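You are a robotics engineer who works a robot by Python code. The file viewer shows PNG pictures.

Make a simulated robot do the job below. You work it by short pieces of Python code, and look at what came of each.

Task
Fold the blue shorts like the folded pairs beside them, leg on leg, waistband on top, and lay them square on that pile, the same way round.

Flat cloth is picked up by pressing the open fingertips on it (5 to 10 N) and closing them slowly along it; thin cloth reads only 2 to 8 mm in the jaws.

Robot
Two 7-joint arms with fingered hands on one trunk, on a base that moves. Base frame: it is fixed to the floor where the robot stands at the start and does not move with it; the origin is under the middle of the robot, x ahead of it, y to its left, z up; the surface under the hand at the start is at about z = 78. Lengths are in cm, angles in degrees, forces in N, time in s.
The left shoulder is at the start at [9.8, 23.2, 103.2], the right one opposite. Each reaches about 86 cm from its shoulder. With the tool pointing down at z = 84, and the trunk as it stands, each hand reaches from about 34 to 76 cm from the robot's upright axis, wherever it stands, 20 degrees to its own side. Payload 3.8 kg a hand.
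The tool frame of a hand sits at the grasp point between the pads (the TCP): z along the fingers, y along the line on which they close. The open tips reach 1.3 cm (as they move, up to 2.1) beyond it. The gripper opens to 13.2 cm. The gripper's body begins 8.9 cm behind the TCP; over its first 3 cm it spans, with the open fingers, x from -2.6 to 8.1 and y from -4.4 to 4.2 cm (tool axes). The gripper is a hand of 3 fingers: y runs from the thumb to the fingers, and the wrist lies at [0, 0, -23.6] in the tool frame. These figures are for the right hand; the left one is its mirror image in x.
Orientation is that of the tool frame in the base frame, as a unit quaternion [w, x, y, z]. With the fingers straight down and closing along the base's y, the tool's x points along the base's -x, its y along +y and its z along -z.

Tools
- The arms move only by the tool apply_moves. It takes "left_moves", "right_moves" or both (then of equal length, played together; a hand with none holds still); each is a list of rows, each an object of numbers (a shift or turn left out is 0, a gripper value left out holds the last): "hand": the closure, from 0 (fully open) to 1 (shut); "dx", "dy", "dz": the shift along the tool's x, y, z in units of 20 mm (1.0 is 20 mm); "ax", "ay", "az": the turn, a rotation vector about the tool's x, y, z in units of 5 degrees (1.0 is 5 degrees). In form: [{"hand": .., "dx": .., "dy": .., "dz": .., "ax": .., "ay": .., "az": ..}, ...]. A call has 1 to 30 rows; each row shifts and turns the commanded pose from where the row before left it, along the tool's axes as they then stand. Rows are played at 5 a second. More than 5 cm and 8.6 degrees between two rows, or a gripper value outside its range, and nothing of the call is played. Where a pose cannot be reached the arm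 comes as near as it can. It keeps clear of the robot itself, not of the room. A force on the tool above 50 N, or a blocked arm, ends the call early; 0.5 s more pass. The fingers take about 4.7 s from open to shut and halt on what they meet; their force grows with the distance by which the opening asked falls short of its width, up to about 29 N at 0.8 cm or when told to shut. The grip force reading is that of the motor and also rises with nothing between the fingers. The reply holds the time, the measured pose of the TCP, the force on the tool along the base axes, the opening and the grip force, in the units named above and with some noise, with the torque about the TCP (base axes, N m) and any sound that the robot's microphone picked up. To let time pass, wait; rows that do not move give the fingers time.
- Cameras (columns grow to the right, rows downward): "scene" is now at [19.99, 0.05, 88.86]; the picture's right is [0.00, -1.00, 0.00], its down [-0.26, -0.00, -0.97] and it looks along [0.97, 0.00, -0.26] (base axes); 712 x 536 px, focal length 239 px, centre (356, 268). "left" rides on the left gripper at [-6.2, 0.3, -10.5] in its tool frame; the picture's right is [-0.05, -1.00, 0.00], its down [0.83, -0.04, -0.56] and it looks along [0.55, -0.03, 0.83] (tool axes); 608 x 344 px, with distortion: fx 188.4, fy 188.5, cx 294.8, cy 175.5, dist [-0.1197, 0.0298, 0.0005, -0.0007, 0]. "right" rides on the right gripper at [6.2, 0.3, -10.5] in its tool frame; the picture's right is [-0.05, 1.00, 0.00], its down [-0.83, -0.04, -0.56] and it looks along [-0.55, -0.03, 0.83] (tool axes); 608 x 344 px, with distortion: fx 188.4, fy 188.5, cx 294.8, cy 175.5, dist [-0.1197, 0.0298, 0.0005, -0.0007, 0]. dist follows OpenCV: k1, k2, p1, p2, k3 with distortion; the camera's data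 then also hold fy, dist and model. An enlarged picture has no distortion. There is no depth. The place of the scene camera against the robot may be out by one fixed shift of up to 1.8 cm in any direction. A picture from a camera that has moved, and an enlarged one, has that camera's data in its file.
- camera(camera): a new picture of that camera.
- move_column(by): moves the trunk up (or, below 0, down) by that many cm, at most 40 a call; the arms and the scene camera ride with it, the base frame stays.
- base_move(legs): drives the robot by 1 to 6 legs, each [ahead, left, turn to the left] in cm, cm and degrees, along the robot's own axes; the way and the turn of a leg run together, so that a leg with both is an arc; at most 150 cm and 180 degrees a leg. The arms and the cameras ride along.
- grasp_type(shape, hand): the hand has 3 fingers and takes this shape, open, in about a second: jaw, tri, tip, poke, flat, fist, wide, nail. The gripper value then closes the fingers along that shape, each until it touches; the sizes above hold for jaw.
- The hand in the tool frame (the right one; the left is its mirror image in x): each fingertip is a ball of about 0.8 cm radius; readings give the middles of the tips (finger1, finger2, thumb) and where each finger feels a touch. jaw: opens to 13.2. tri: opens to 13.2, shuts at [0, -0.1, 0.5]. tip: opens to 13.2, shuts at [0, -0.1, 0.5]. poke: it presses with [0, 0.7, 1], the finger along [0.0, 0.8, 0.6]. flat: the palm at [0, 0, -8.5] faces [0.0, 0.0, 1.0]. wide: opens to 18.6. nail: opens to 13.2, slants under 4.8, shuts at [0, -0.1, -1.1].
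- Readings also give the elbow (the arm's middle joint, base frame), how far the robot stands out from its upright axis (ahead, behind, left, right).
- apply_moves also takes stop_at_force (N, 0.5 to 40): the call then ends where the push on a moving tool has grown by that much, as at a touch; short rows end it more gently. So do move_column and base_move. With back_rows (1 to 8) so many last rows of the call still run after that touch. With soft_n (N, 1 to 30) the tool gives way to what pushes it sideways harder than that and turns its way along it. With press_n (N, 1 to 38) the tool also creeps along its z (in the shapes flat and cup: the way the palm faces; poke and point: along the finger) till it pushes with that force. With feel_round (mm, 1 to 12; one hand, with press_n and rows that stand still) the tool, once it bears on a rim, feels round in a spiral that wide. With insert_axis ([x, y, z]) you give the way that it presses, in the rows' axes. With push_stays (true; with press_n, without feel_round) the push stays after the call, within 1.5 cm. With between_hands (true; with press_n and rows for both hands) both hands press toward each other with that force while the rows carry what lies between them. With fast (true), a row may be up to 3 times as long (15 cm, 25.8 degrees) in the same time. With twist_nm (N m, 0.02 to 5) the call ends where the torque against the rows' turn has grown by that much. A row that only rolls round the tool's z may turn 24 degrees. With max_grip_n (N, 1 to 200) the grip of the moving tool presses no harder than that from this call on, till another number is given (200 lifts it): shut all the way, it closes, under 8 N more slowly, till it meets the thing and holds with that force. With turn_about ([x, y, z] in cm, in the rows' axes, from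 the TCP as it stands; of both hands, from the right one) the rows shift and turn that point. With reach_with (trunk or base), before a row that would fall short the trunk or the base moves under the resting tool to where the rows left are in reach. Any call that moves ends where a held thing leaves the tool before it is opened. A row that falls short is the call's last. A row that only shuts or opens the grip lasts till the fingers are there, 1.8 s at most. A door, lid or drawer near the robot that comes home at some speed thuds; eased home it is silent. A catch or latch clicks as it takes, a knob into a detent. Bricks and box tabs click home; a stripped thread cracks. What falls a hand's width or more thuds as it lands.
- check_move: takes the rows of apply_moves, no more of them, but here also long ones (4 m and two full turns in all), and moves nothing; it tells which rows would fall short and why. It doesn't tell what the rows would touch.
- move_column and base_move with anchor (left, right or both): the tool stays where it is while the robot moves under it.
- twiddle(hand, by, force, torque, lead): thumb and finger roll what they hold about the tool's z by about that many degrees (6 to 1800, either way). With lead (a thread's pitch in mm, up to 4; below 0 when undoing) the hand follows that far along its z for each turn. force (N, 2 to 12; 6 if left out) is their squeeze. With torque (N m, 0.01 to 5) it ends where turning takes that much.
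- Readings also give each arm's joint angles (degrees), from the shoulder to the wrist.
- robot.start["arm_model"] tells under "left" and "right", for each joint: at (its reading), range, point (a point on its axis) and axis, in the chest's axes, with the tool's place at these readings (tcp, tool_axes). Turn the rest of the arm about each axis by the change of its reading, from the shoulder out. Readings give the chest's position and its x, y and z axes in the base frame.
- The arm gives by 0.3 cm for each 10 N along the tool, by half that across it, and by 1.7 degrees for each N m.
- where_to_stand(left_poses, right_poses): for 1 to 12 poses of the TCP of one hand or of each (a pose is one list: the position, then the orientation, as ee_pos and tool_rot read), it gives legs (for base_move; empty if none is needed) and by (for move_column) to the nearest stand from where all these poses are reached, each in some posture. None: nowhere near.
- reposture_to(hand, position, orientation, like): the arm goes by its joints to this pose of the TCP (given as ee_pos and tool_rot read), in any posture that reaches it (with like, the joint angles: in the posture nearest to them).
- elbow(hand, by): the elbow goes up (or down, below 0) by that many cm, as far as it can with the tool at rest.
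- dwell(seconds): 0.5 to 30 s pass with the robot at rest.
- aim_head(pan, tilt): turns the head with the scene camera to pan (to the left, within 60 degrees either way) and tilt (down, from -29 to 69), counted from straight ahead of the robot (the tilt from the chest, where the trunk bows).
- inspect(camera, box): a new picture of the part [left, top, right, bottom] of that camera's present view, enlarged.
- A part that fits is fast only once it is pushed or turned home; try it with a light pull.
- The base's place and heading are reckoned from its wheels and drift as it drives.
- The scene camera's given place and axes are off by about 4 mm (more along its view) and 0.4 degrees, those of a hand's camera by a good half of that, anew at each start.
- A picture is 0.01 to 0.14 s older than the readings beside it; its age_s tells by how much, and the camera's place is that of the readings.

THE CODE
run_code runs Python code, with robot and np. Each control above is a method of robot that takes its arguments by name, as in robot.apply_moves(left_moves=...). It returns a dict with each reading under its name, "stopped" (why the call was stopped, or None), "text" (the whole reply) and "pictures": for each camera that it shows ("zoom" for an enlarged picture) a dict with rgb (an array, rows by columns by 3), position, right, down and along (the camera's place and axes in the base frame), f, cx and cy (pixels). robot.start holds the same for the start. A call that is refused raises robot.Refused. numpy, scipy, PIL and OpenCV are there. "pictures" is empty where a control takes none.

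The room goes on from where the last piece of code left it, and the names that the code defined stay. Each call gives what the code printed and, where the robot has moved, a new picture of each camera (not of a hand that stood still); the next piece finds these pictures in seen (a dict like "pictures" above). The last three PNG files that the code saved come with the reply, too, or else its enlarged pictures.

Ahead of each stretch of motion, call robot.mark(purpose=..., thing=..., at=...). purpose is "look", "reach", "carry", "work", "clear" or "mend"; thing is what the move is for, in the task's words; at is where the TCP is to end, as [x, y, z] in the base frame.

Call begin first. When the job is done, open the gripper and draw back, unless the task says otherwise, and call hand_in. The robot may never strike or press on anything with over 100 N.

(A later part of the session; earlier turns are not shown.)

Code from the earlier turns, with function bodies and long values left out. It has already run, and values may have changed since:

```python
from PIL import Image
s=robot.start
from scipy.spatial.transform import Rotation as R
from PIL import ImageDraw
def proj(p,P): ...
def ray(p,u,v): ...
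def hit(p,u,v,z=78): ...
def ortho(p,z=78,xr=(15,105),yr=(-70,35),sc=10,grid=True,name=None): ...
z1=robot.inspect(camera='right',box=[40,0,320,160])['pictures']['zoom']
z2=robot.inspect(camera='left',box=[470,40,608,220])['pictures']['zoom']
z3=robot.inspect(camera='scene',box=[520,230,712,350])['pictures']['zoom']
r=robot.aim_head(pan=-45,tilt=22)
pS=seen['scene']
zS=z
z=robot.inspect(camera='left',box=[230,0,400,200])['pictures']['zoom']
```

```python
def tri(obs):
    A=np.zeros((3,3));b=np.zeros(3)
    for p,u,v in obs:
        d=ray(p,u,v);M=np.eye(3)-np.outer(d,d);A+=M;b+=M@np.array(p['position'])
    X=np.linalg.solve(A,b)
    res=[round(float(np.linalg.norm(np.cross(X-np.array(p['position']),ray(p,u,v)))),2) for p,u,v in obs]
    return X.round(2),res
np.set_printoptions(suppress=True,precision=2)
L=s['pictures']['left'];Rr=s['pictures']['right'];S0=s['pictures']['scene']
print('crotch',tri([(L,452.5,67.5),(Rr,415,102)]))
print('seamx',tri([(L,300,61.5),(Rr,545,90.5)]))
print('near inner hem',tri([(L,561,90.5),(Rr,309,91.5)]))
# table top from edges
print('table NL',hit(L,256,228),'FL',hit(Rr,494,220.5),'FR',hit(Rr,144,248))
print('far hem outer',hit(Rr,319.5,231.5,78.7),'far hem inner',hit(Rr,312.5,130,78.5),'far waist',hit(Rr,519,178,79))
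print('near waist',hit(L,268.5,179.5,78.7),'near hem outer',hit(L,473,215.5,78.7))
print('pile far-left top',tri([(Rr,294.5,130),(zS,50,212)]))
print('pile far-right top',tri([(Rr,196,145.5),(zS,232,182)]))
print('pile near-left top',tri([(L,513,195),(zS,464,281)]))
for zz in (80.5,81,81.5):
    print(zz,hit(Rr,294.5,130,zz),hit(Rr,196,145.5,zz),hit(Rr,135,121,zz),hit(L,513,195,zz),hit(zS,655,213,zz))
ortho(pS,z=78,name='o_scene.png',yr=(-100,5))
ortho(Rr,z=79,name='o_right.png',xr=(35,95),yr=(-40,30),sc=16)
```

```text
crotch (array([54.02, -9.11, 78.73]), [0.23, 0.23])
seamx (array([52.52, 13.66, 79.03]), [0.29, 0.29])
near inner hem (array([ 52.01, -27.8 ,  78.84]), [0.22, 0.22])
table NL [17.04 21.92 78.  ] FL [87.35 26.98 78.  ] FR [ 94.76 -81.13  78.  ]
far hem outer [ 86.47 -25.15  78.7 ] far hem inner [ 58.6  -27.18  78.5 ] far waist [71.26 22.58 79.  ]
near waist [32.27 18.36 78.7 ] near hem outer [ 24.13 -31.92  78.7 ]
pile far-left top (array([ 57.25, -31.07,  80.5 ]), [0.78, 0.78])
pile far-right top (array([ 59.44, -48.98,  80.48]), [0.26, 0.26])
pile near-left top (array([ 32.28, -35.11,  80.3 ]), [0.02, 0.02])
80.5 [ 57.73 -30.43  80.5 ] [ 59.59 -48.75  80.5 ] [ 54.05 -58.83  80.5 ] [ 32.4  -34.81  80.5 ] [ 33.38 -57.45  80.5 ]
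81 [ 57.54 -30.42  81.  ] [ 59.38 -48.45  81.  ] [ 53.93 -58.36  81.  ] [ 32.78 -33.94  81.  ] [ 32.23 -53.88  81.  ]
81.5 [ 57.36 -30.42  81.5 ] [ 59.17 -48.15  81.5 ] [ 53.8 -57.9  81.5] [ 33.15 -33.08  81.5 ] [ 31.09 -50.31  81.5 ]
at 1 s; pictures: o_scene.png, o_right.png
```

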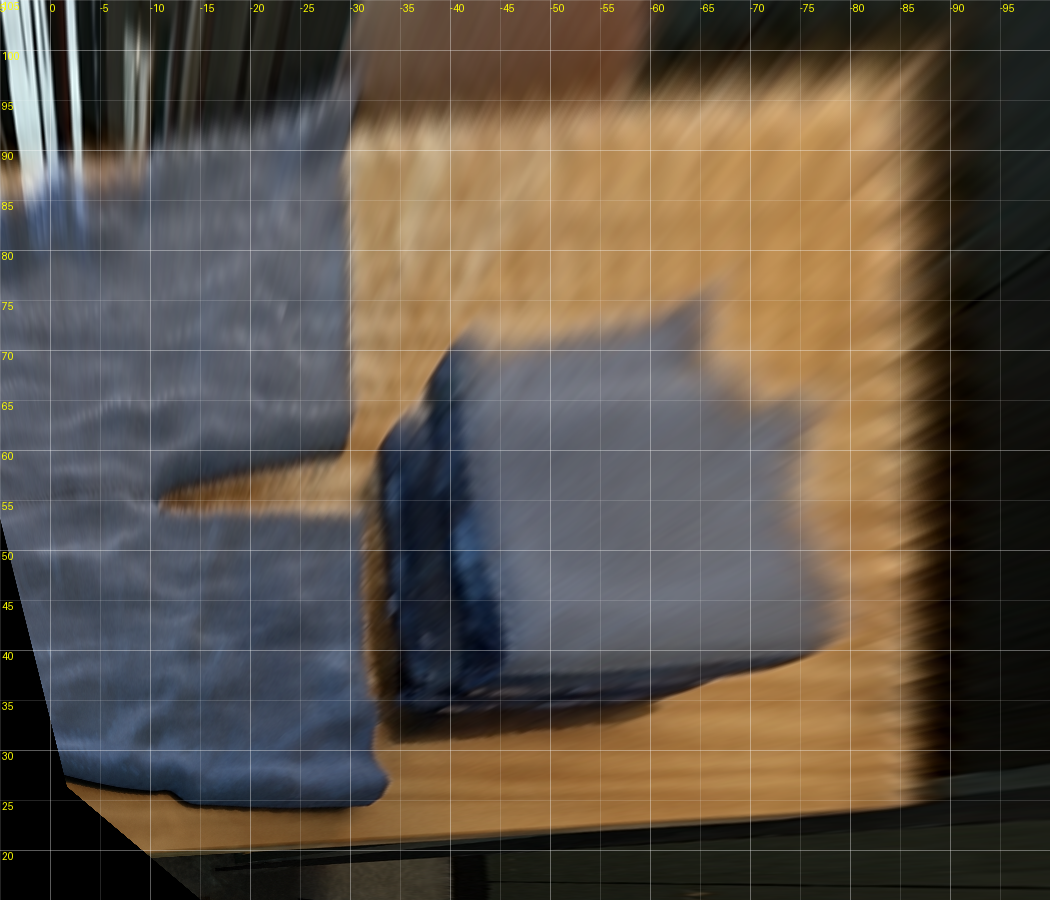

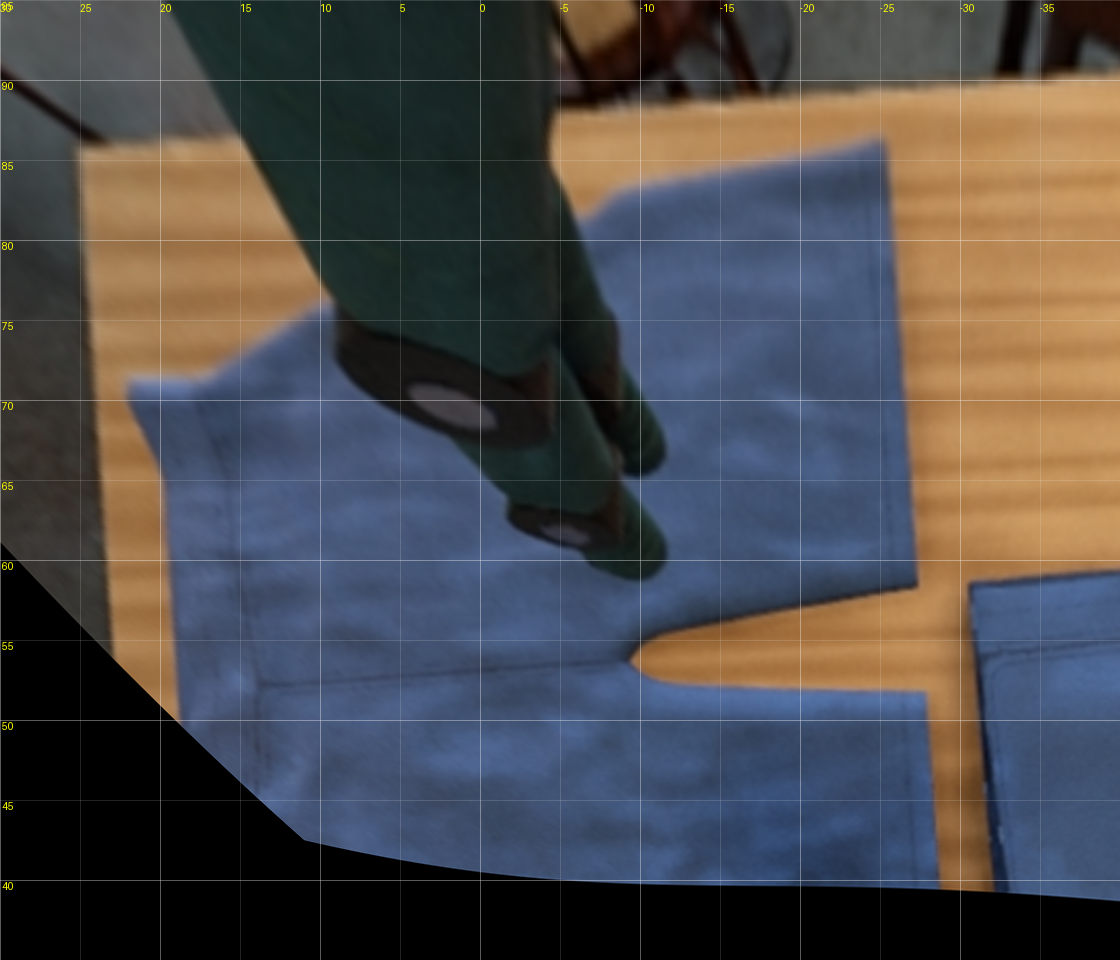

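```python
from scipy.optimize import least_squares
from scipy.spatial.transform import Slerp
AM=s['arm_model']
def q2R(q): return R.from_quat([q[1],q[2],q[3],q[0]])
def R2q(r): x=r.as_quat(); return [float(x[3]),float(x[0]),float(x[1]),float(x[2])]
DOWN=R.from_matrix(np.array([[-1,0,0],[0,1,0],[0,0,-1]]).T)
def ori(yaw=0,tilt=0,tdir=0):
    # down, turned by yaw about z, then fingers tilted by tilt toward base direction tdir
    ax=np.array([np.sin(np.radians(tdir)),-np.cos(np.radians(tdir)),0])
    return R.from_rotvec(ax*np.radians(tilt))*R.from_euler('z',yaw,degrees=True)*DOWN
last=r
def cur(h): return np.array(last[h+'_ee_pos'],float),q2R(last[h+'_tool_rot'])
def fk(h,q):
    m=AM[h];Rm=np.eye(3);t=np.zeros(3);pts=[]
    for i in range(7):
        a=np.array(m['axis'][i]);a=a/np.linalg.norm(a);p=np.array(m['point'][i])
        pts.append(Rm@p+t)
        Ri=R.from_rotvec(a*np.radians(q[i]-m['at'][i])).as_matrix()
        t=Rm@(p-Ri@p)+t;Rm=Rm@Ri
    return Rm@np.array(m['tcp'])+t,Rm@np.array(m['tool_axes']).T,pts
def chest(rr=None):
    rr=rr or last
    return np.array(rr['chest position']),np.array(rr['chest axes']).T
def ik(h,P,Ro,q0,ch=None):
    c,C=ch or chest()
    Pc=C.T@(np.array(P)-c);Rc=C.T@Ro.as_matrix()
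    lo,hi=np.array(AM[h]['range']).T
    q0=np.clip(np.array(q0,float),lo+2.1,hi-2.1)
    def f(q):
        p,Rm,_=fk(h,q)
        return np.r_[p-Pc,R.from_matrix(Rm@Rc.T).as_rotvec()*30,(q-q0)*0.002]
    o=least_squares(f,q0,bounds=(lo+2,hi-2))
    e=f(o.x)
    return o.x,np.linalg.norm(e[:3]),np.degrees(np.linalg.norm(e[3:6])/30),C@fk(h,o.x)[2][3]+c
def torows(p0,R0,poses,hands=None):
    rows=[]
    for i,(p,Ro) in enumerate(poses):
        d=R0.inv().apply(np.array(p)-p0)/2; a=np.degrees((R0.inv()*Ro).as_rotvec())/5
        row=dict(dx=float(d[0]),dy=float(d[1]),dz=float(d[2]),ax=float(a[0]),ay=float(a[1]),az=float(a[2]))
        if hands is not None and hands[i] is not None: row['hand']=float(np.clip(hands[i],0,1))
        rows.append(row);p0=np.array(p,float);R0=Ro
    return rows
def lin(p0,R0,p1,R1,n):
    sl=Slerp([0,1],R.concatenate([R0,R1]))
    return [(np.array(p0)+(np.array(p1)-np.array(p0))*t,sl(t)) for t in np.linspace(0,1,n+1)[1:]]
for tilt in (20,30,35,40,45):
    for yaw in (4,-176):
        q,e,ea,el=ik('right',[84,-22.5,79.5],ori(yaw,tilt,4),last['right_joint angles'] if yaw==4 else [100,70,-90,40,-60,70,-50])
        print('R',tilt,yaw,q.round(0),round(e,1),round(ea,1),el)
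for tilt in (0,10,20,30):
    q,e,ea,el=ik('left',[69.5,17.5,79.5],ori(4,tilt,4),last['left_joint angles'])
    print('L',tilt,q.round(0),round(e,1),round(ea,1),el)
p0,R0=cur('right')
for tilt in (25,35,45):
    c=robot.check_move(right_moves=torows(p0,R0,lin(p0,R0,[84,-22.5,79.5],ori(4,tilt,4),10)))
    print(tilt,c['text'])
for tilt in (0,15,25):
    print(tilt,robot.where_to_stand(left_poses=[[69.5,17.5,79.5]+R2q(ori(4,0,4))],right_poses=[[84,-22.5,79.5]+R2q(ori(4,tilt,4))])['text'])
```

```text
R 20 4 [120.  31. -97.  11. -70.  63.  92.] 2.4 3.4 [ 42.3  -23.22 101.85]
R 20 -176 [120.  31. -95.  11. -71.  64. -88.] 2.5 3.4 [ 42.3  -23.22 101.85]
R 30 4 [ 119.   32. -100.   13.  -67.   55.   93.] 0.0 0.1 [ 42.28 -23.92 101.44]
R 30 -176 [119.  31. -96.  12. -71.  55. -88.] 0.0 0.0 [ 42.28 -23.69 101.29]
R 35 4 [ 121.   43. -102.   37.  -77.   44.  109.] 0.0 0.0 [ 41.65 -29.74 103.78]
R 35 -176 [119.  43. -96.  37. -83.  46. -70.] 0.0 0.0 [ 41.61 -30.03 103.06]
R 40 4 [ 121.   47. -104.   48.  -86.   37.  120.] 0.0 0.0 [ 41.04 -32.11 104.56]
R 40 -176 [118.  48. -96.  48. -92.  40. -60.] 0.0 0.0 [ 40.94 -32.63 103.4 ]
R 45 4 [ 121.   50. -105.   55.  -98.   32.  132.] 0.0 0.0 [ 40.5  -33.78 104.75]
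R 45 -176 [ 116.   51.  -95.   55. -104.   36.  -49.] 0.0 0.0 [ 40.32 -34.53 103.06]
L 0 [122.  41. -91.  43. -76.  85. -59.] 0.0 0.0 [ 41.79  28.58 105.15]
L 10 [123.  50. -92.  64. -83.  74. -46.] 0.0 0.0 [ 40.5   33.31 106.59]
L 20 [123.  56. -93.  78. -94.  66. -34.] 0.0 0.0 [ 39.28  36.24 107.26]
L 30 [ 122.   60.  -93.   89. -109.   62.  -21.] 0.0 0.0 [ 38.32  38.33 106.98]
25 right hand would fall short: row 10 (row 10: the arm is stretched; short by 3.1 cm and 2.0 degrees; the last pose is in reach with the trunk moved by -15.0 cm; with reach_with the robot looks for a place from which the rows are in reach)
right fingertips at the last pose, as now bent (base frame): [[82.6, -15.2, 78.6], [84.8, -15.1, 79.6], [84.7, -30.0, 79.2]]
35 every row is in reach
right fingertips at the last pose, as now bent (base frame): [[82.8, -15.2, 78.4], [84.8, -15.1, 79.8], [84.8, -30.0, 79.2]]
45 every row is in reach
right fingertips at the last pose, as now bent (base frame): [[83.0, -15.2, 78.3], [84.7, -15.1, 80.0], [84.8, -30.0, 79.2]]
0 legs: [[15.0, 0.0, 0.0], [0.0, 0.0, 15.0]]
by: 10.0
15 legs: [[15.0, 0.0, 0.0]]
by: 10.0
25 legs: [[15.0, 0.0, 0.0]]
by: 10.0
at 1 s; pictures: scene
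```

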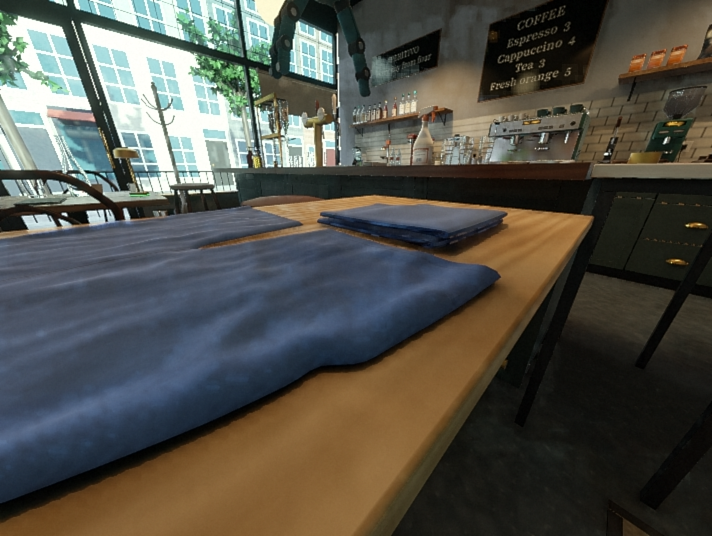

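```python
zb=robot.inspect(camera='left',box=[270,215,400,300])['pictures']['zoom']
im=Image.fromarray(zb['rgb']).resize((1216,int(zb['rgb'].shape[0]*2)),Image.LANCZOS)
d=ImageDraw.Draw(im)
# draw the robot's mid plane: for each height, the line of x values
for zz,col in ((60,'cyan'),(66,'blue'),(72,'yellow'),(78,'red'),(84,'magenta')):
    for x in range(-10,21,5):
        u,v=proj(zb,[x,-0.16,zz])*2
        d.ellipse([u-3,v-3,u+3,v+3],fill=col);d.text((u+4,v-5),f'{x}',fill=col)
im.save('z0.png')
Image.fromarray(zb['rgb']).resize((1216,int(zb['rgb'].shape[0]*2)),Image.LANCZOS).save('z1.png')
```

```text
at 1 s; pictures: z0.png, z1.png
```

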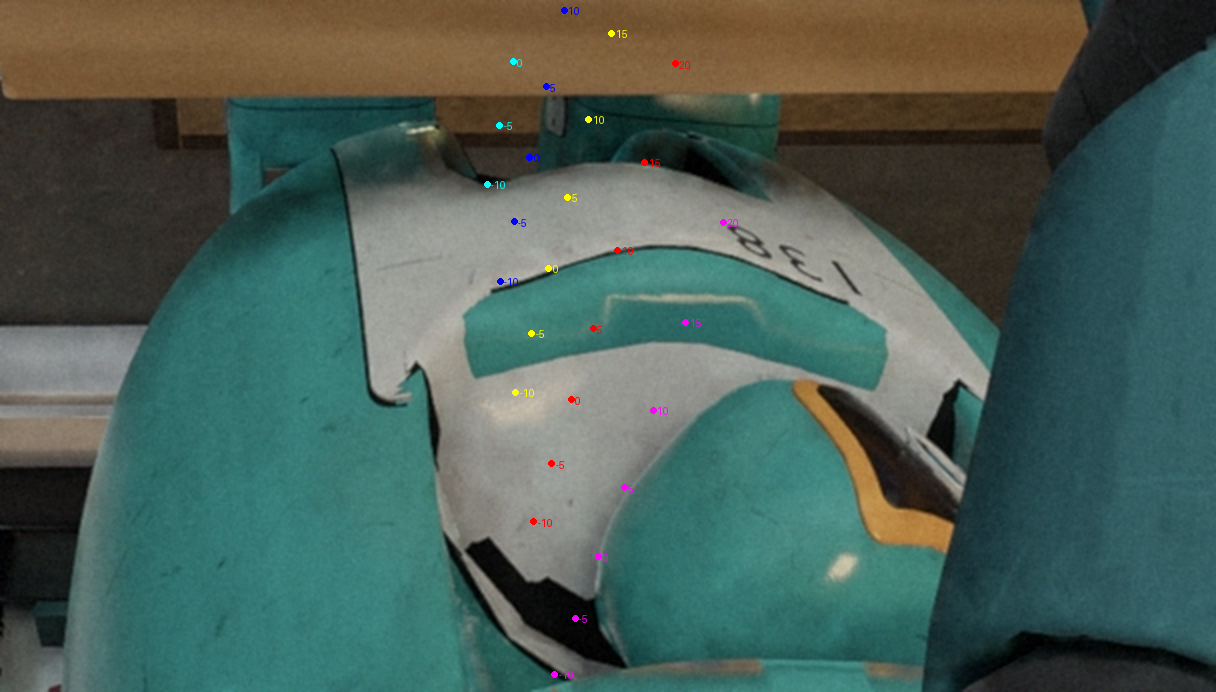

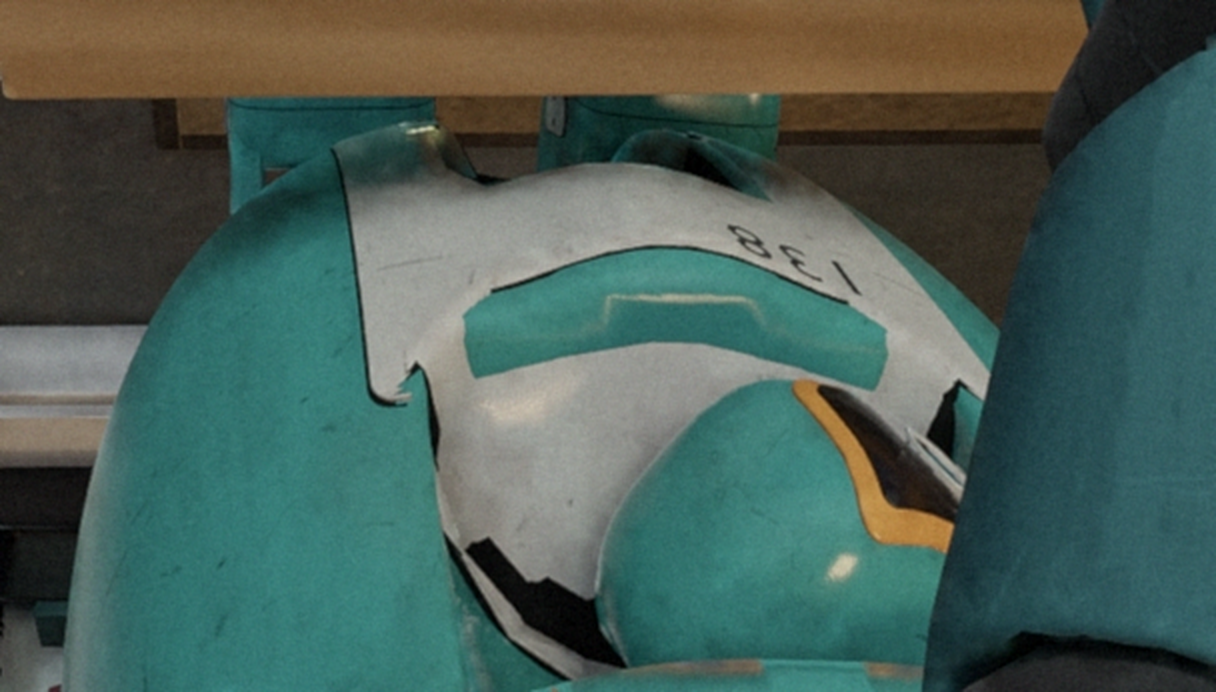

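```python
for xr_ in (76,78,80,82,83.5,86,88):
    print(xr_,robot.where_to_stand(left_poses=[[68.5,17.5,79.3]+R2q(ori(94))],right_poses=[[xr_,-21.5,79.3]+R2q(ori(-86))])['text'].replace('\n',' '))
for xl in (74,76,78,80,82,84):
    print('both',xl,robot.where_to_stand(left_poses=[[xl,22,79.3]+R2q(ori(94))],right_poses=[[xl,-21.5,79.3]+R2q(ori(-86))])['text'].replace('\n',' '))
for t in (0,20,30,45):
    print('place',t,robot.where_to_stand(left_poses=[[35,15,81]+R2q(ori(94,t,4))],right_poses=[[27,-27,81]+R2q(ori(-86,t,4))])['text'].replace('\n',' '))
```

```text
76 legs: [[15.0, 0.0, 0.0]] by: 10.0
78 legs: [[15.0, 0.0, 0.0]] by: 10.0
80 legs: [[15.0, 0.0, 0.0], [0.0, 0.0, 15.0]] by: 10.0
82 legs: [[15.0, 0.0, 0.0], [0.0, 0.0, 15.0]] by: 10.0
83.5 legs: [[15.0, 0.0, 0.0], [0.0, 0.0, 15.0]] by: 10.0
86 legs: [[60.0, 52.5, 0.0], [0.0, 0.0, -30.0]] by: -10.0
88 legs: [[60.0, 52.5, 0.0], [0.0, 0.0, -30.0]] by: -10.0
both 74 legs: [[15.0, 0.0, 0.0]] by: 10.0
both 76 legs: [[60.0, 52.5, 0.0], [0.0, 0.0, -15.0]] by: 0.0
both 78 legs: [[60.0, 52.5, 0.0], [0.0, 0.0, -15.0]] by: 0.0
both 80 legs: [[60.0, 52.5, 0.0], [0.0, 0.0, -15.0]] by: 0.0
both 82 legs: [[67.5, 52.5, 0.0], [0.0, 0.0, -15.0]] by: 0.0
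both 84 legs: [[67.5, 52.5, 0.0], [0.0, 0.0, -15.0]] by: 0.0
place 0 legs: [] by: 10.0
place 20 legs: [[0.0, 15.0, 0.0]] by: 10.0
place 30 legs: [[0.0, 15.0, 0.0]] by: 10.0
place 45 legs: [] by: -30.0
at 1 s; pictures: scene
```

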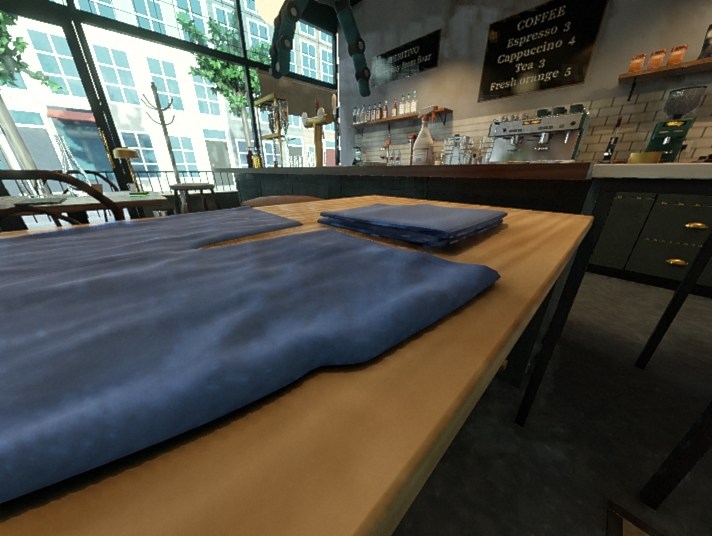

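```python
def show(r,keys=None):
    global last
    last=r
    ks=keys or ['time_s','stopped','left_ee_pos','left_contact_force','left_width','left_finger_force','left_joint angles','right_ee_pos','right_contact_force','right_width','right_finger_force','right_joint angles','robot x, y, heading','chest position']
    print(' | '.join(f"{k}={r.get(k)}" for k in ks))
robot.mark(purpose='reach',thing='far side seam of the blue shorts',at=[83.5,-21.5,79.5])
r=robot.move_column(by=10); show(r); print(r['text'])
r=robot.aim_head(pan=-12,tilt=35); show(r); print(r['head pan, tilt'])
```

```text
time_s=3.3 | stopped=None | left_ee_pos=[47.3, 13.99, 108.01] | left_contact_force=[-0.2, 0.2, 0.1] | left_width=13.19 | left_finger_force=0.0 | left_joint angles=[112.7, 58.6, -56.0, 98.1, -74.9, 110.5, -20.8] | right_ee_pos=[52.65, -30.09, 110.98] | right_contact_force=[0.1, -0.1, -0.2] | right_width=13.19 | right_finger_force=0.0 | right_joint angles=[117.9, 74.5, -67.5, 82.2, -74.9, 110.2, 127.6] | robot x, y, heading=[0.04, -0.16, -0.1] | chest position=[2.64, -0.02, 112.25]
time_s: 3.3
left_ee_pos: [47.3, 13.99, 108.01]
left_tool_rot: [-0.002, -0.001, 1.0, 0.003]
left_contact_force: [-0.2, 0.2, 0.1]
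left_torque: [-0.04, -0.04, 0.01]
left_width: 13.19
left_finger_force: 0.0
left_shape: jaw
left_fingertips: [[-1.27, 7.4, 0.48], [1.16, 7.4, 0.5], [-0.01, -7.5, 0.42]]
left_joint angles: [112.7, 58.6, -56.0, 98.1, -74.9, 110.5, -20.8]
left_elbow: [34.79, 38.7, 120.7]
right_ee_pos: [52.65, -30.09, 110.98]
right_tool_rot: [-0.003, -0.004, 1.0, -0.001]
right_contact_force: [0.1, -0.1, -0.2]
right_torque: [0.01, 0.01, -0.01]
right_width: 13.19
right_finger_force: 0.0
right_shape: jaw
right_fingertips: [[1.19, 7.41, 0.54], [-1.18, 7.28, 0.46], [0.04, -7.54, 0.46]]
right_joint angles: [117.9, 74.5, -67.5, 82.2, -74.9, 110.2, 127.6]
right_elbow: [29.1, -44.9, 123.71]
trunk travel left (down, up): [-41.9, 6.2]
robot x, y, heading: [0.04, -0.16, -0.1]
stands out: [58.0, 28.0, 46.0, 52.0]
chest position: [2.64, -0.02, 112.25]
chest axes: [[0.934, 0.0, -0.3573], [0.0, 1.0, 0.0], [0.3573, 0.0, 0.934]]
head pan, tilt: [-40.2, 21.9]
time_s=4.6 | stopped=None | left_ee_pos=[47.22, 13.99, 108.12] | left_contact_force=[-0.1, 0.3, 0.0] | left_width=13.19 | left_finger_force=0.0 | left_joint angles=[112.8, 58.7, -56.0, 98.1, -74.9, 110.4, -20.7] | right_ee_pos=[52.58, -30.06, 111.11] | right_contact_force=[-0.1, 0.0, 0.0] | right_width=13.19 | right_finger_force=0.1 | right_joint angles=[118.0, 74.6, -67.6, 82.3, -74.9, 110.2, 127.7] | robot x, y, heading=[0.03, -0.16, -0.1] | chest position=[2.57, 0.0, 112.24]
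[-12.1, 35.0]
at 5 s; pictures: scene, right, left
```

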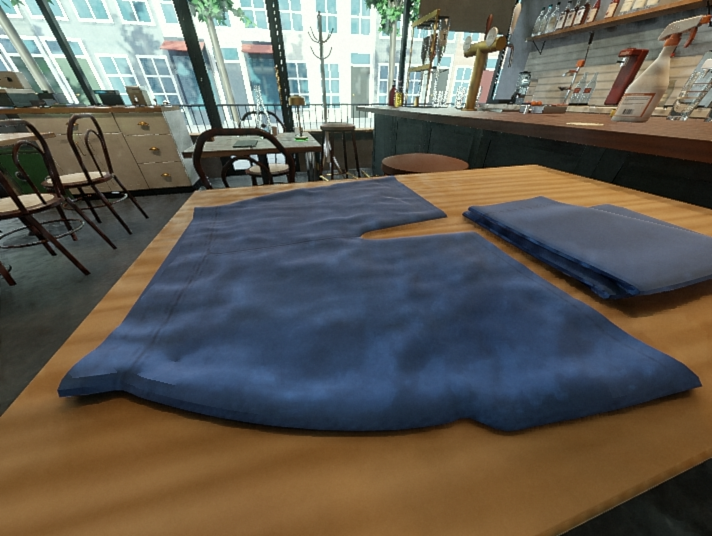

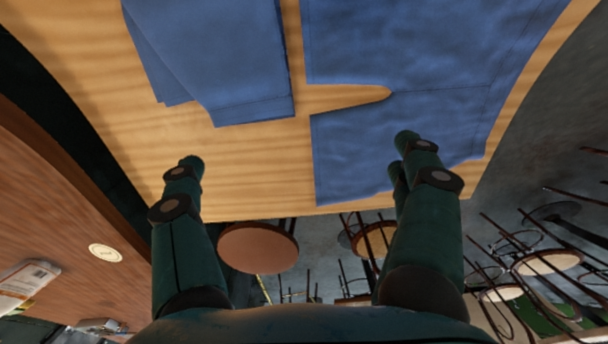

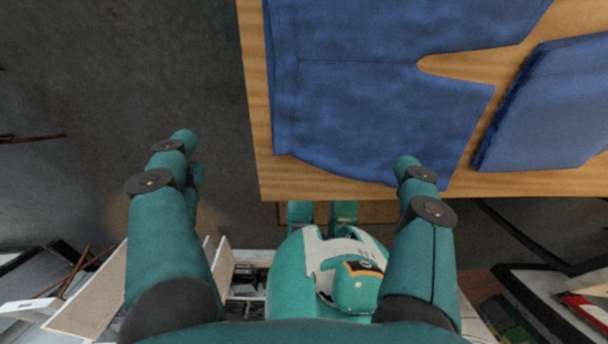

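```python
L1,R1,S1=seen['left'],seen['right'],seen['scene']
print(S1['position'],S1['along'])
zb=robot.inspect(camera='left',box=[255,185,415,290])['pictures']['zoom']
im=Image.fromarray(zb['rgb']).resize((1216,int(zb['rgb'].shape[0]*2)),Image.LANCZOS)
d=ImageDraw.Draw(im)
for zz,col in ((50,'white'),(60,'cyan'),(70,'yellow'),(78,'red'),(86,'lime'),(94,'magenta')):
    for x in range(-15,21,5):
        u,v=proj(zb,[x,-0.16,zz])*2
        d.ellipse([u-3,v-3,u+3,v+3],fill=col);d.text((u+4,v-5),f'{x}',fill=col)
im.save('z0.png')
a=ortho(L1,z=80.4,xr=(20,70),yr=(-70,-20),sc=12);b=ortho(S1,z=80.4,xr=(20,70),yr=(-70,-20),sc=12);c=ortho(R1,z=80.4,xr=(20,70),yr=(-70,-20),sc=12)
Image.fromarray(np.hstack([a,b,c])).save('z1.png')
ortho(S1,z=78.8,name='z2.png')
```

```text
[20.34 -2.17 96.37] [ 0.8  -0.17 -0.57]
at 5 s; pictures: z0.png, z1.png, z2.png
```

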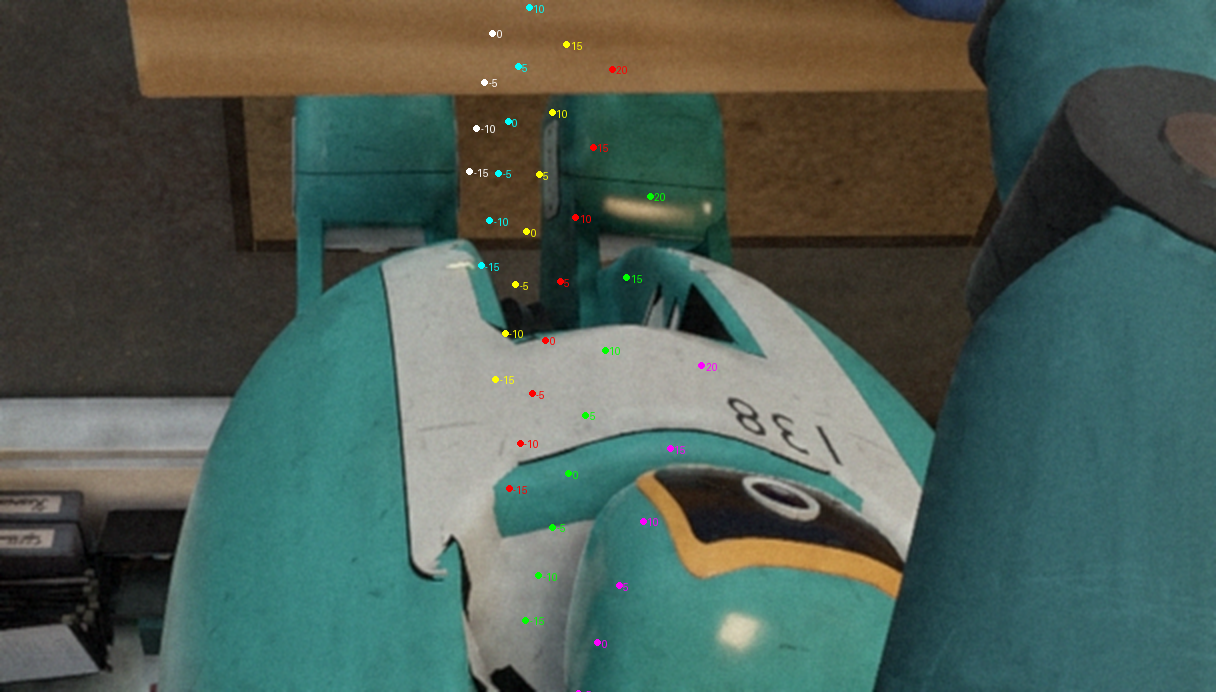

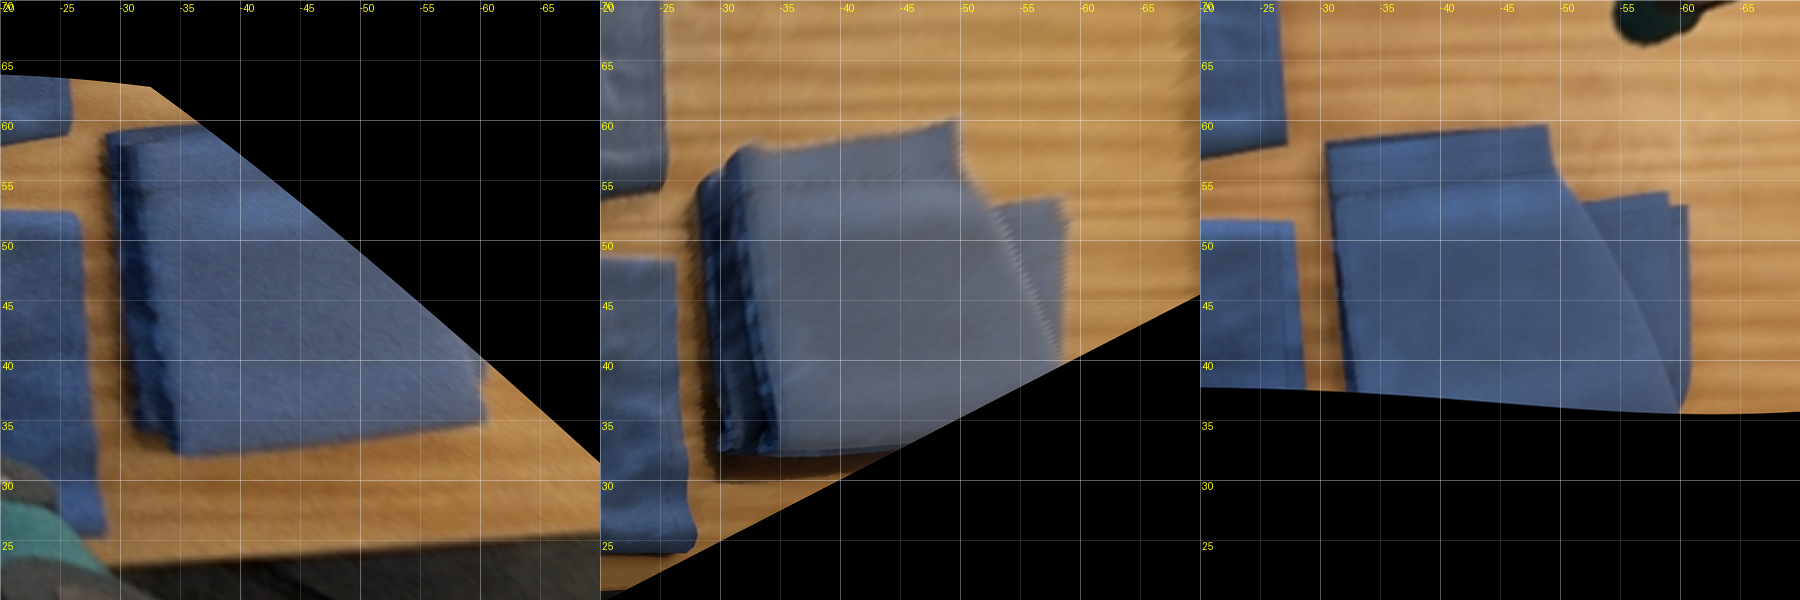

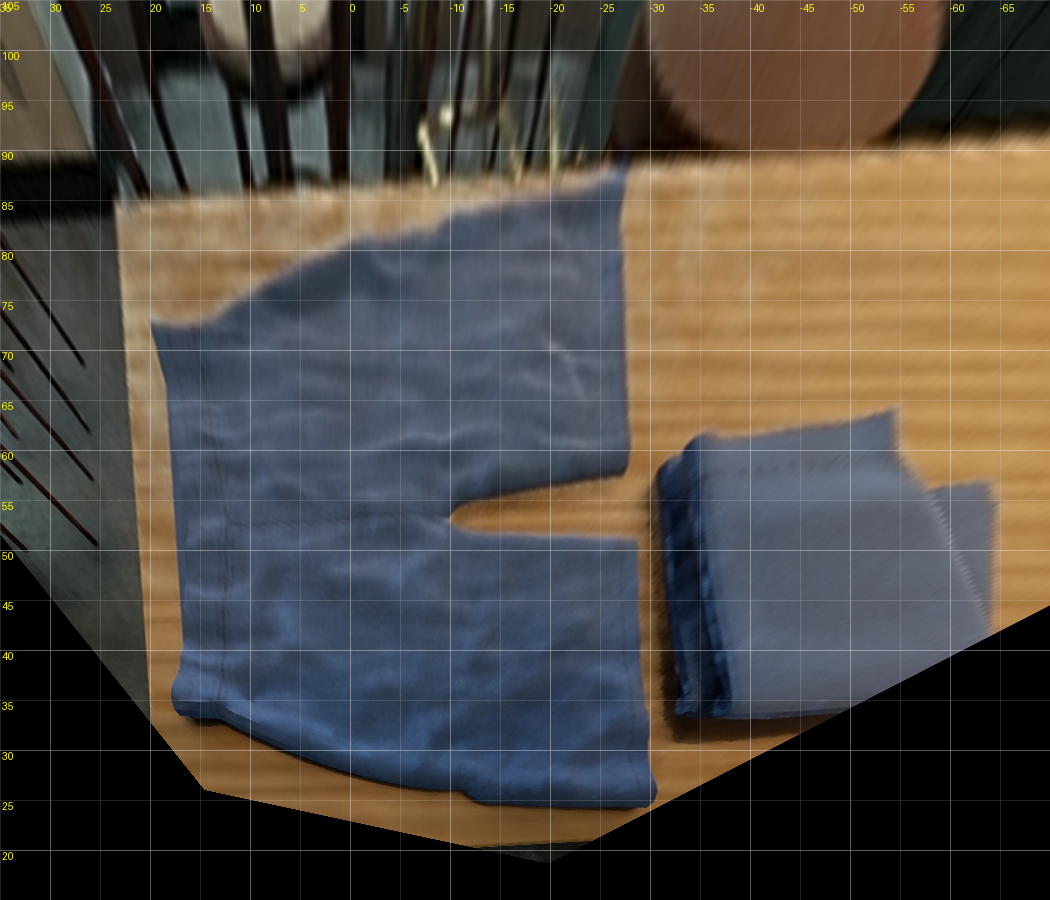

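```python
r=robot.move_column(by=6); show(r); print(r['chest axes'],r['trunk travel left (down, up)'],r['head pan, tilt'])
for xl,xr_ in ((68.5,72),(68.5,76),(68.5,80),(68.5,83.5),(72,72),(74,74),(76,76),(78,78),(80,80)):
    print(xl,xr_,robot.where_to_stand(left_poses=[[xl,17.5,79.3]+R2q(ori(94))],right_poses=[[xr_,-21.5,79.3]+R2q(ori(-86))])['text'].replace('\n',' '))
zb=robot.inspect(camera='left',box=[255,175,415,280])['pictures']['zoom']
im=Image.fromarray(zb['rgb']).resize((1216,int(zb['rgb'].shape[0]*2)),Image.LANCZOS)
d=ImageDraw.Draw(im)
for zz,col in ((50,'white'),(60,'cyan'),(70,'yellow'),(78,'red'),(86,'lime'),(94,'magenta')):
    for x in range(-15,21,5):
        u,v=proj(zb,[x,-0.16,zz])*2
        d.ellipse([u-3,v-3,u+3,v+3],fill=col);d.text((u+4,v-5),f'{x}',fill=col)
im.save('z0.png')
```

```text
time_s=5.9 | stopped=None | left_ee_pos=[47.39, 14.03, 113.77] | left_contact_force=[0.0, 0.2, 0.1] | left_width=13.19 | left_finger_force=0.1 | left_joint angles=[98.5, 50.3, -55.1, 87.4, -80.7, 111.3, -28.4] | right_ee_pos=[52.78, -30.07, 116.71] | right_contact_force=[0.6, 0.4, 0.1] | right_width=13.19 | right_finger_force=0.0 | right_joint angles=[101.1, 62.6, -61.5, 69.2, -82.5, 112.1, 121.3] | robot x, y, heading=[0.04, -0.16, -0.1] | chest position=[-1.5, -0.0, 118.22]
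[[0.9913, 0.0, -0.1314], [0.0, 1.0, 0.0001], [0.1314, -0.0001, 0.9913]] [-47.9, 0.2] [-12.1, 35.0]
68.5 72 legs: [[7.5, 0.0, 0.0]] by: -10.0
68.5 76 legs: [[7.5, -7.5, 0.0], [0.0, 0.0, 15.0]] by: -10.0
68.5 80 legs: [[60.0, 52.5, 0.0], [0.0, 0.0, -30.0]] by: -10.0
68.5 83.5 legs: [[60.0, 52.5, 0.0], [0.0, 0.0, -30.0]] by: -10.0
72 72 legs: [[60.0, 52.5, 0.0], [0.0, 0.0, -30.0]] by: -20.0
74 74 legs: [[60.0, 52.5, 0.0], [0.0, 0.0, -30.0]] by: -20.0
76 76 legs: [[60.0, 52.5, 0.0], [0.0, 0.0, -30.0]] by: -20.0
78 78 legs: [[67.5, 52.5, 0.0], [0.0, 0.0, -30.0]] by: -20.0
80 80 legs: [[67.5, 52.5, 0.0], [0.0, 0.0, -30.0]] by: -20.0
at 6 s; pictures: scene, right, left, z0.png
```

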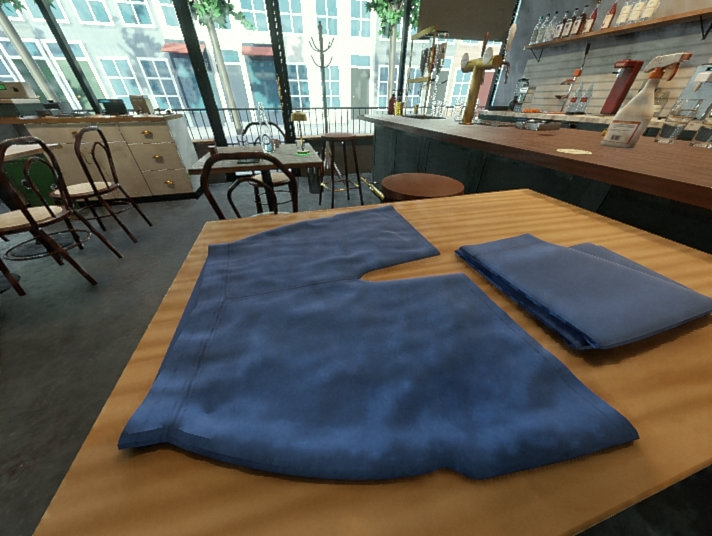

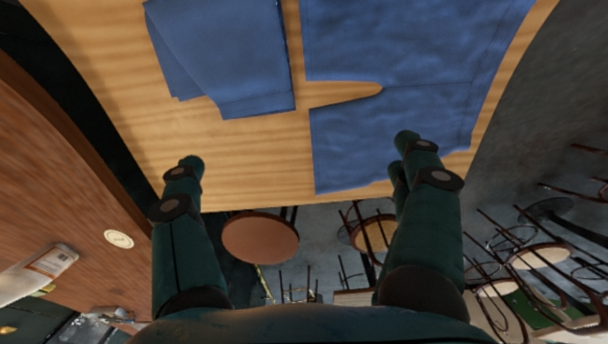

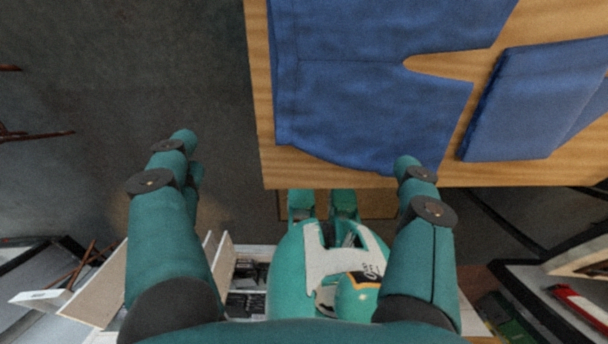

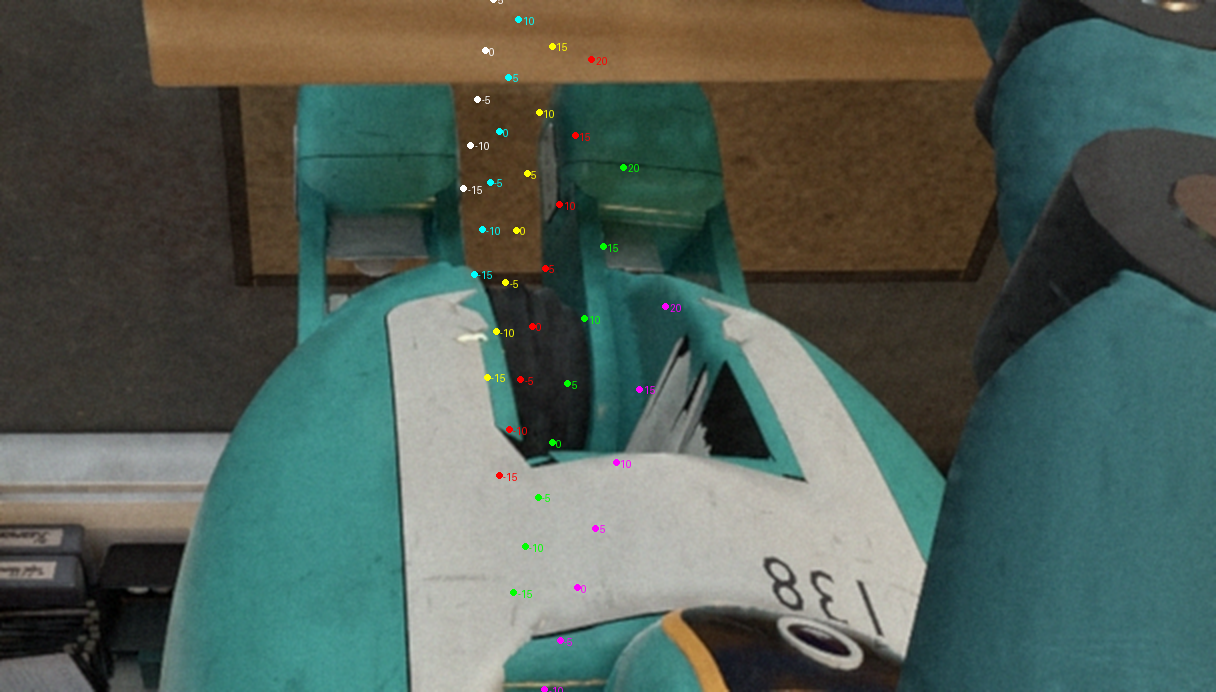

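```python
L2,R2,S2=seen['left'],seen['right'],seen['scene']
r=robot.move_column(by=-6); show(r); print(r['chest axes'])
def as_if(P,Ro,stand):
    # pose in the present base frame that the arm would have, were the robot at stand
    x,y,th=last['robot x, y, heading']; X,Y,TH=stand
    Rz=R.from_euler('z',th-TH,degrees=True)
    return Rz.apply(np.array(P)-[X,Y,0])+[x,y,0],Rz*Ro
def chk(hand,poses,stand=None,n=8):
    p0,R0=cur(hand);pp=[];a,b=p0,R0
    for P,Ro in poses:
        if stand is not None: P,Ro=as_if(P,Ro,stand)
        pp+=lin(a,b,P,Ro,n);a,b=np.array(P,float),Ro
    return robot.check_move(**{hand+'_moves':torows(p0,R0,pp)})['text']
for st in ((9,-2,18),(10,-2,19),(11,-2,18)):
    for xr_ in (82,83,84,85): print(st,'R',xr_,chk('right',[([xr_,-21.5,79.3],ori(-83))],st).split('\n')[0][:130])
    for xl in (67,68,69,70): print(st,'L',xl,chk('left',[([xl,17.5,79.3],ori(94))],st).split('\n')[0][:130])
print(robot.where_to_stand(left_poses=[[68.5,17.5,79.3]+R2q(ori(94))],right_poses=[[83,-21.5,79.3]+R2q(ori(-86))])['text'])
```

```text
time_s=7.2 | stopped=None | left_ee_pos=[47.13, 14.05, 108.36] | left_contact_force=[-0.2, -0.1, -0.4] | left_width=13.19 | left_finger_force=0.0 | left_joint angles=[109.2, 56.3, -48.9, 98.1, -77.7, 115.2, -19.4] | right_ee_pos=[52.42, -30.08, 111.33] | right_contact_force=[-0.3, -0.1, -0.8] | right_width=13.19 | right_finger_force=0.1 | right_joint angles=[112.1, 72.7, -56.4, 82.4, -79.4, 115.3, 129.1] | robot x, y, heading=[0.03, -0.16, -0.1] | chest position=[2.54, 0.02, 112.09]
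[[0.9328, 0.0, -0.3603], [0.0, 1.0, -0.0001], [0.3603, 0.0001, 0.9328]]
(9, -2, 18) R 82 right hand would fall short: row 7, 8 (row 7: joint 3, 7 at its end (1 is at the shoulder); short by 1.0 cm and 3.0 degrees; anoth
(9, -2, 18) R 83 right hand would fall short: row 8 (row 8: joint 3, 7 at its end (1 is at the shoulder); short by 4.4 cm and 13.0 degrees; another
(9, -2, 18) R 84 right hand would fall short: row 8 (row 8: joint 3, 7 at its end (1 is at the shoulder); short by 3.2 cm and 9.0 degrees; another 
(9, -2, 18) R 85 right hand would fall short: row 8 (row 8: joint 3, 7 at its end (1 is at the shoulder); short by 0.8 cm and 2.0 degrees; the last
(9, -2, 18) L 67 every row is in reach
(9, -2, 18) L 68 every row is in reach
(9, -2, 18) L 69 every row is in reach
(9, -2, 18) L 70 left hand would fall short: row 8 (row 8: the arm is stretched; short by 0.5 cm and 1.0 degrees; the last pose is in reach with th
(10, -2, 19) R 82 right hand would fall short: row 7, 8 (row 7: joint 3, 7 at its end (1 is at the shoulder); short by 2.1 cm and 7.0 degrees; anoth
(10, -2, 19) R 83 right hand would fall short: row 7, 8 (row 7: joint 3, 7 at its end (1 is at the shoulder); short by 1.0 cm and 4.0 degrees; anoth
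(10, -2, 19) R 84 right hand would fall short: row 8 (row 8: joint 3, 7 at its end (1 is at the shoulder); short by 4.4 cm and 13.0 degrees; another
(10, -2, 19) R 85 right hand would fall short: row 8 (row 8: joint 3, 7 at its end (1 is at the shoulder); short by 3.3 cm and 10.0 degrees; another
(10, -2, 19) L 67 every row is in reach
(10, -2, 19) L 68 every row is in reach
(10, -2, 19) L 69 every row is in reach
(10, -2, 19) L 70 every row is in reach
(11, -2, 18) R 82 right hand would fall short: row 7, 8 (row 7: joint 3, 7 at its end (1 is at the shoulder); short by 2.9 cm and 9.0 degrees; anoth
(11, -2, 18) R 83 right hand would fall short: row 7, 8 (row 7: joint 3, 7 at its end (1 is at the shoulder); short by 2.0 cm and 6.0 degrees; anoth
(11, -2, 18) R 84 right hand would fall short: row 7, 8 (row 7: joint 3, 7 at its end (1 is at the shoulder); short by 1.0 cm and 3.0 degrees; anoth
(11, -2, 18) R 85 right hand would fall short: row 8 (row 8: joint 3, 7 at its end (1 is at the shoulder); short by 4.4 cm and 13.0 degrees; another
(11, -2, 18) L 67 every row is in reach
(11, -2, 18) L 68 every row is in reach
(11, -2, 18) L 69 every row is in reach
(11, -2, 18) L 70 every row is in reach
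legs: [[15.0, 0.0, 0.0], [0.0, 0.0, 15.0]]
by: 0.0
at 7 s; pictures: scene, right, left
```

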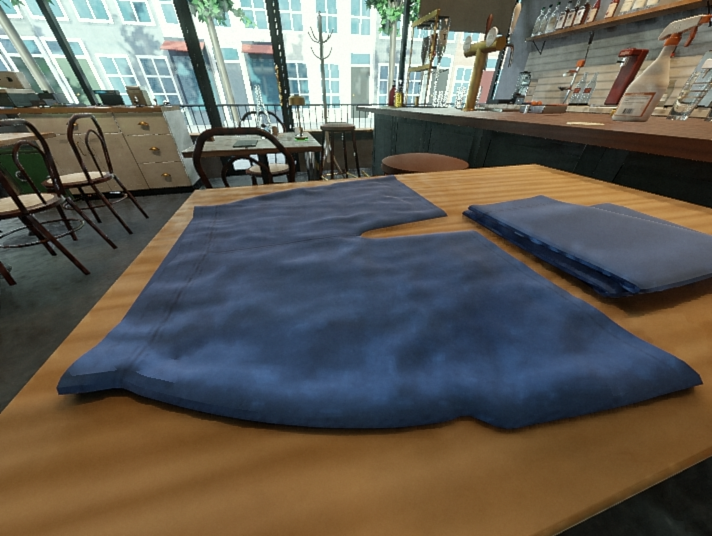

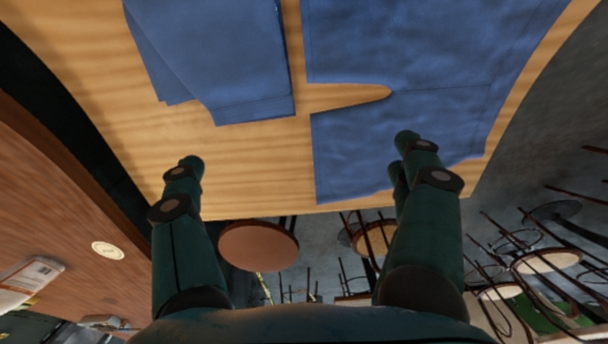

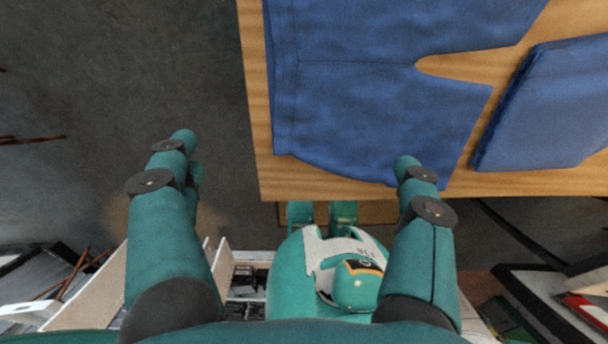

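```python
for st in ((9,-2,19),(10,-2,19)):
    for xr_ in (82,83,84,85): print(st,'R',xr_,chk('right',[([xr_,-21.5,79.3],ori(97))],st).split('\n')[0][:130])
def ch_at(stand):
    c,C=chest(); x,y,th=last['robot x, y, heading']; X,Y,TH=stand
    Rz=R.from_euler('z',TH-th,degrees=True).as_matrix()
    return Rz@(c-[x,y,0])+[X,Y,0],Rz@C
qR=last['right_joint angles'];qL=last['left_joint angles']
seq=[((10,-2,19),[82.5,-21.5,79.3],[67.5,17.5,79.3],0),((10,-2,19),[70,-22,97],[62,17,87],15),((-12,12,4),[41,-24,97],[43,15.5,87],15),((-12,12,4),[30.5,-25,81.5],[39.5,15.3,81.5],40)]
for st,PR,PL,t in seq:
    qR,e,ea,el=ik('right',PR,ori(94,t,4),qR,ch_at(st));print('R',qR.round(0),round(e,1),el)
    qL,e,ea,el=ik('left',PL,ori(94,t,4),qL,ch_at(st));print('L',qL.round(0),round(e,1),el)
print(chk('right',[(a[1],ori(94,a[3],4)) for a in seq[2:]],(-12,12,4)))
print(chk('left',[(a[2],ori(94,a[3],4)) for a in seq[2:]],(-12,12,4)))
# corners from the two heights of the right camera
for nm,obs in (('far hem outer',[(Rr,319.5,231.5),(R1,316,206),(R2,315,194)]),):
    print(nm,tri(obs))
a=ortho(R2,z=79,xr=(55,95),yr=(-35,30),sc=14);b=ortho(S2,z=79,xr=(55,95),yr=(-35,30),sc=14)
Image.fromarray(np.vstack([a,b])).save('z0.png')
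```

```text
(9, -2, 19) R 82 every row is in reach
(9, -2, 19) R 83 every row is in reach
(9, -2, 19) R 84 every row is in reach
(9, -2, 19) R 85 right hand would fall short: row 8 (row 8: the arm is stretched; short by 0.3 cm and 1.0 degrees; the last pose is in reach with t
(10, -2, 19) R 82 every row is in reach
(10, -2, 19) R 83 every row is in reach
(10, -2, 19) R 84 every row is in reach
(10, -2, 19) R 85 every row is in reach
R [ 86.  60. -67.  48. -91.  80.  22.] 0.0 [ 54.82 -31.68 107.93]
L [  99.   17.  -67.   44. -103.   85.   32.] 0.0 [ 39.99  28.84 106.02]
R [ 88.  96. -58. 110. -90.  82.  54.] 0.0 [ 45.22 -45.77 118.86]
L [  95.   36.  -63.   92. -113.   88.   58.] 0.0 [ 36.33  39.04 107.15]
R [ 86.  99. -58. 108. -86.  77.  34.] 0.0 [  9.33 -39.94 119.26]
L [  96.   31.  -63.   89. -116.   93.   74.] 0.0 [ 24.64  42.21 106.97]
R [ 124.  118. -145.  137. -162.   35.   82.] 0.8 [ -1.4  -42.43 119.22]
L [  86.   32.  -75.  111. -151.   93.   95.] 0.0 [ 22.62  44.06 101.21]
right hand would fall short: row 16 (row 16: joint 5 at its end (1 is at the shoulder); short by 1.2 cm and 2.0 degrees; another posture of the arm reaches the last pose; with reach_with the robot looks for a place from which the rows are in reach)
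right fingertips at the last pose, as now bent (base frame): [[34.4, -41.1, 76.2], [34.4, -38.7, 76.3], [45.8, -40.0, 85.8]]
every row is in reach
left fingertips at the last pose, as now bent (base frame): [[46.2, 0.7, 76.1], [46.2, -1.7, 76.1], [57.6, -0.5, 85.7]]
far hem outer (array([ 86.46, -25.09,  78.69]), [0.07, 0.03, 0.09])
at 7 s; pictures: scene, z0.png
```

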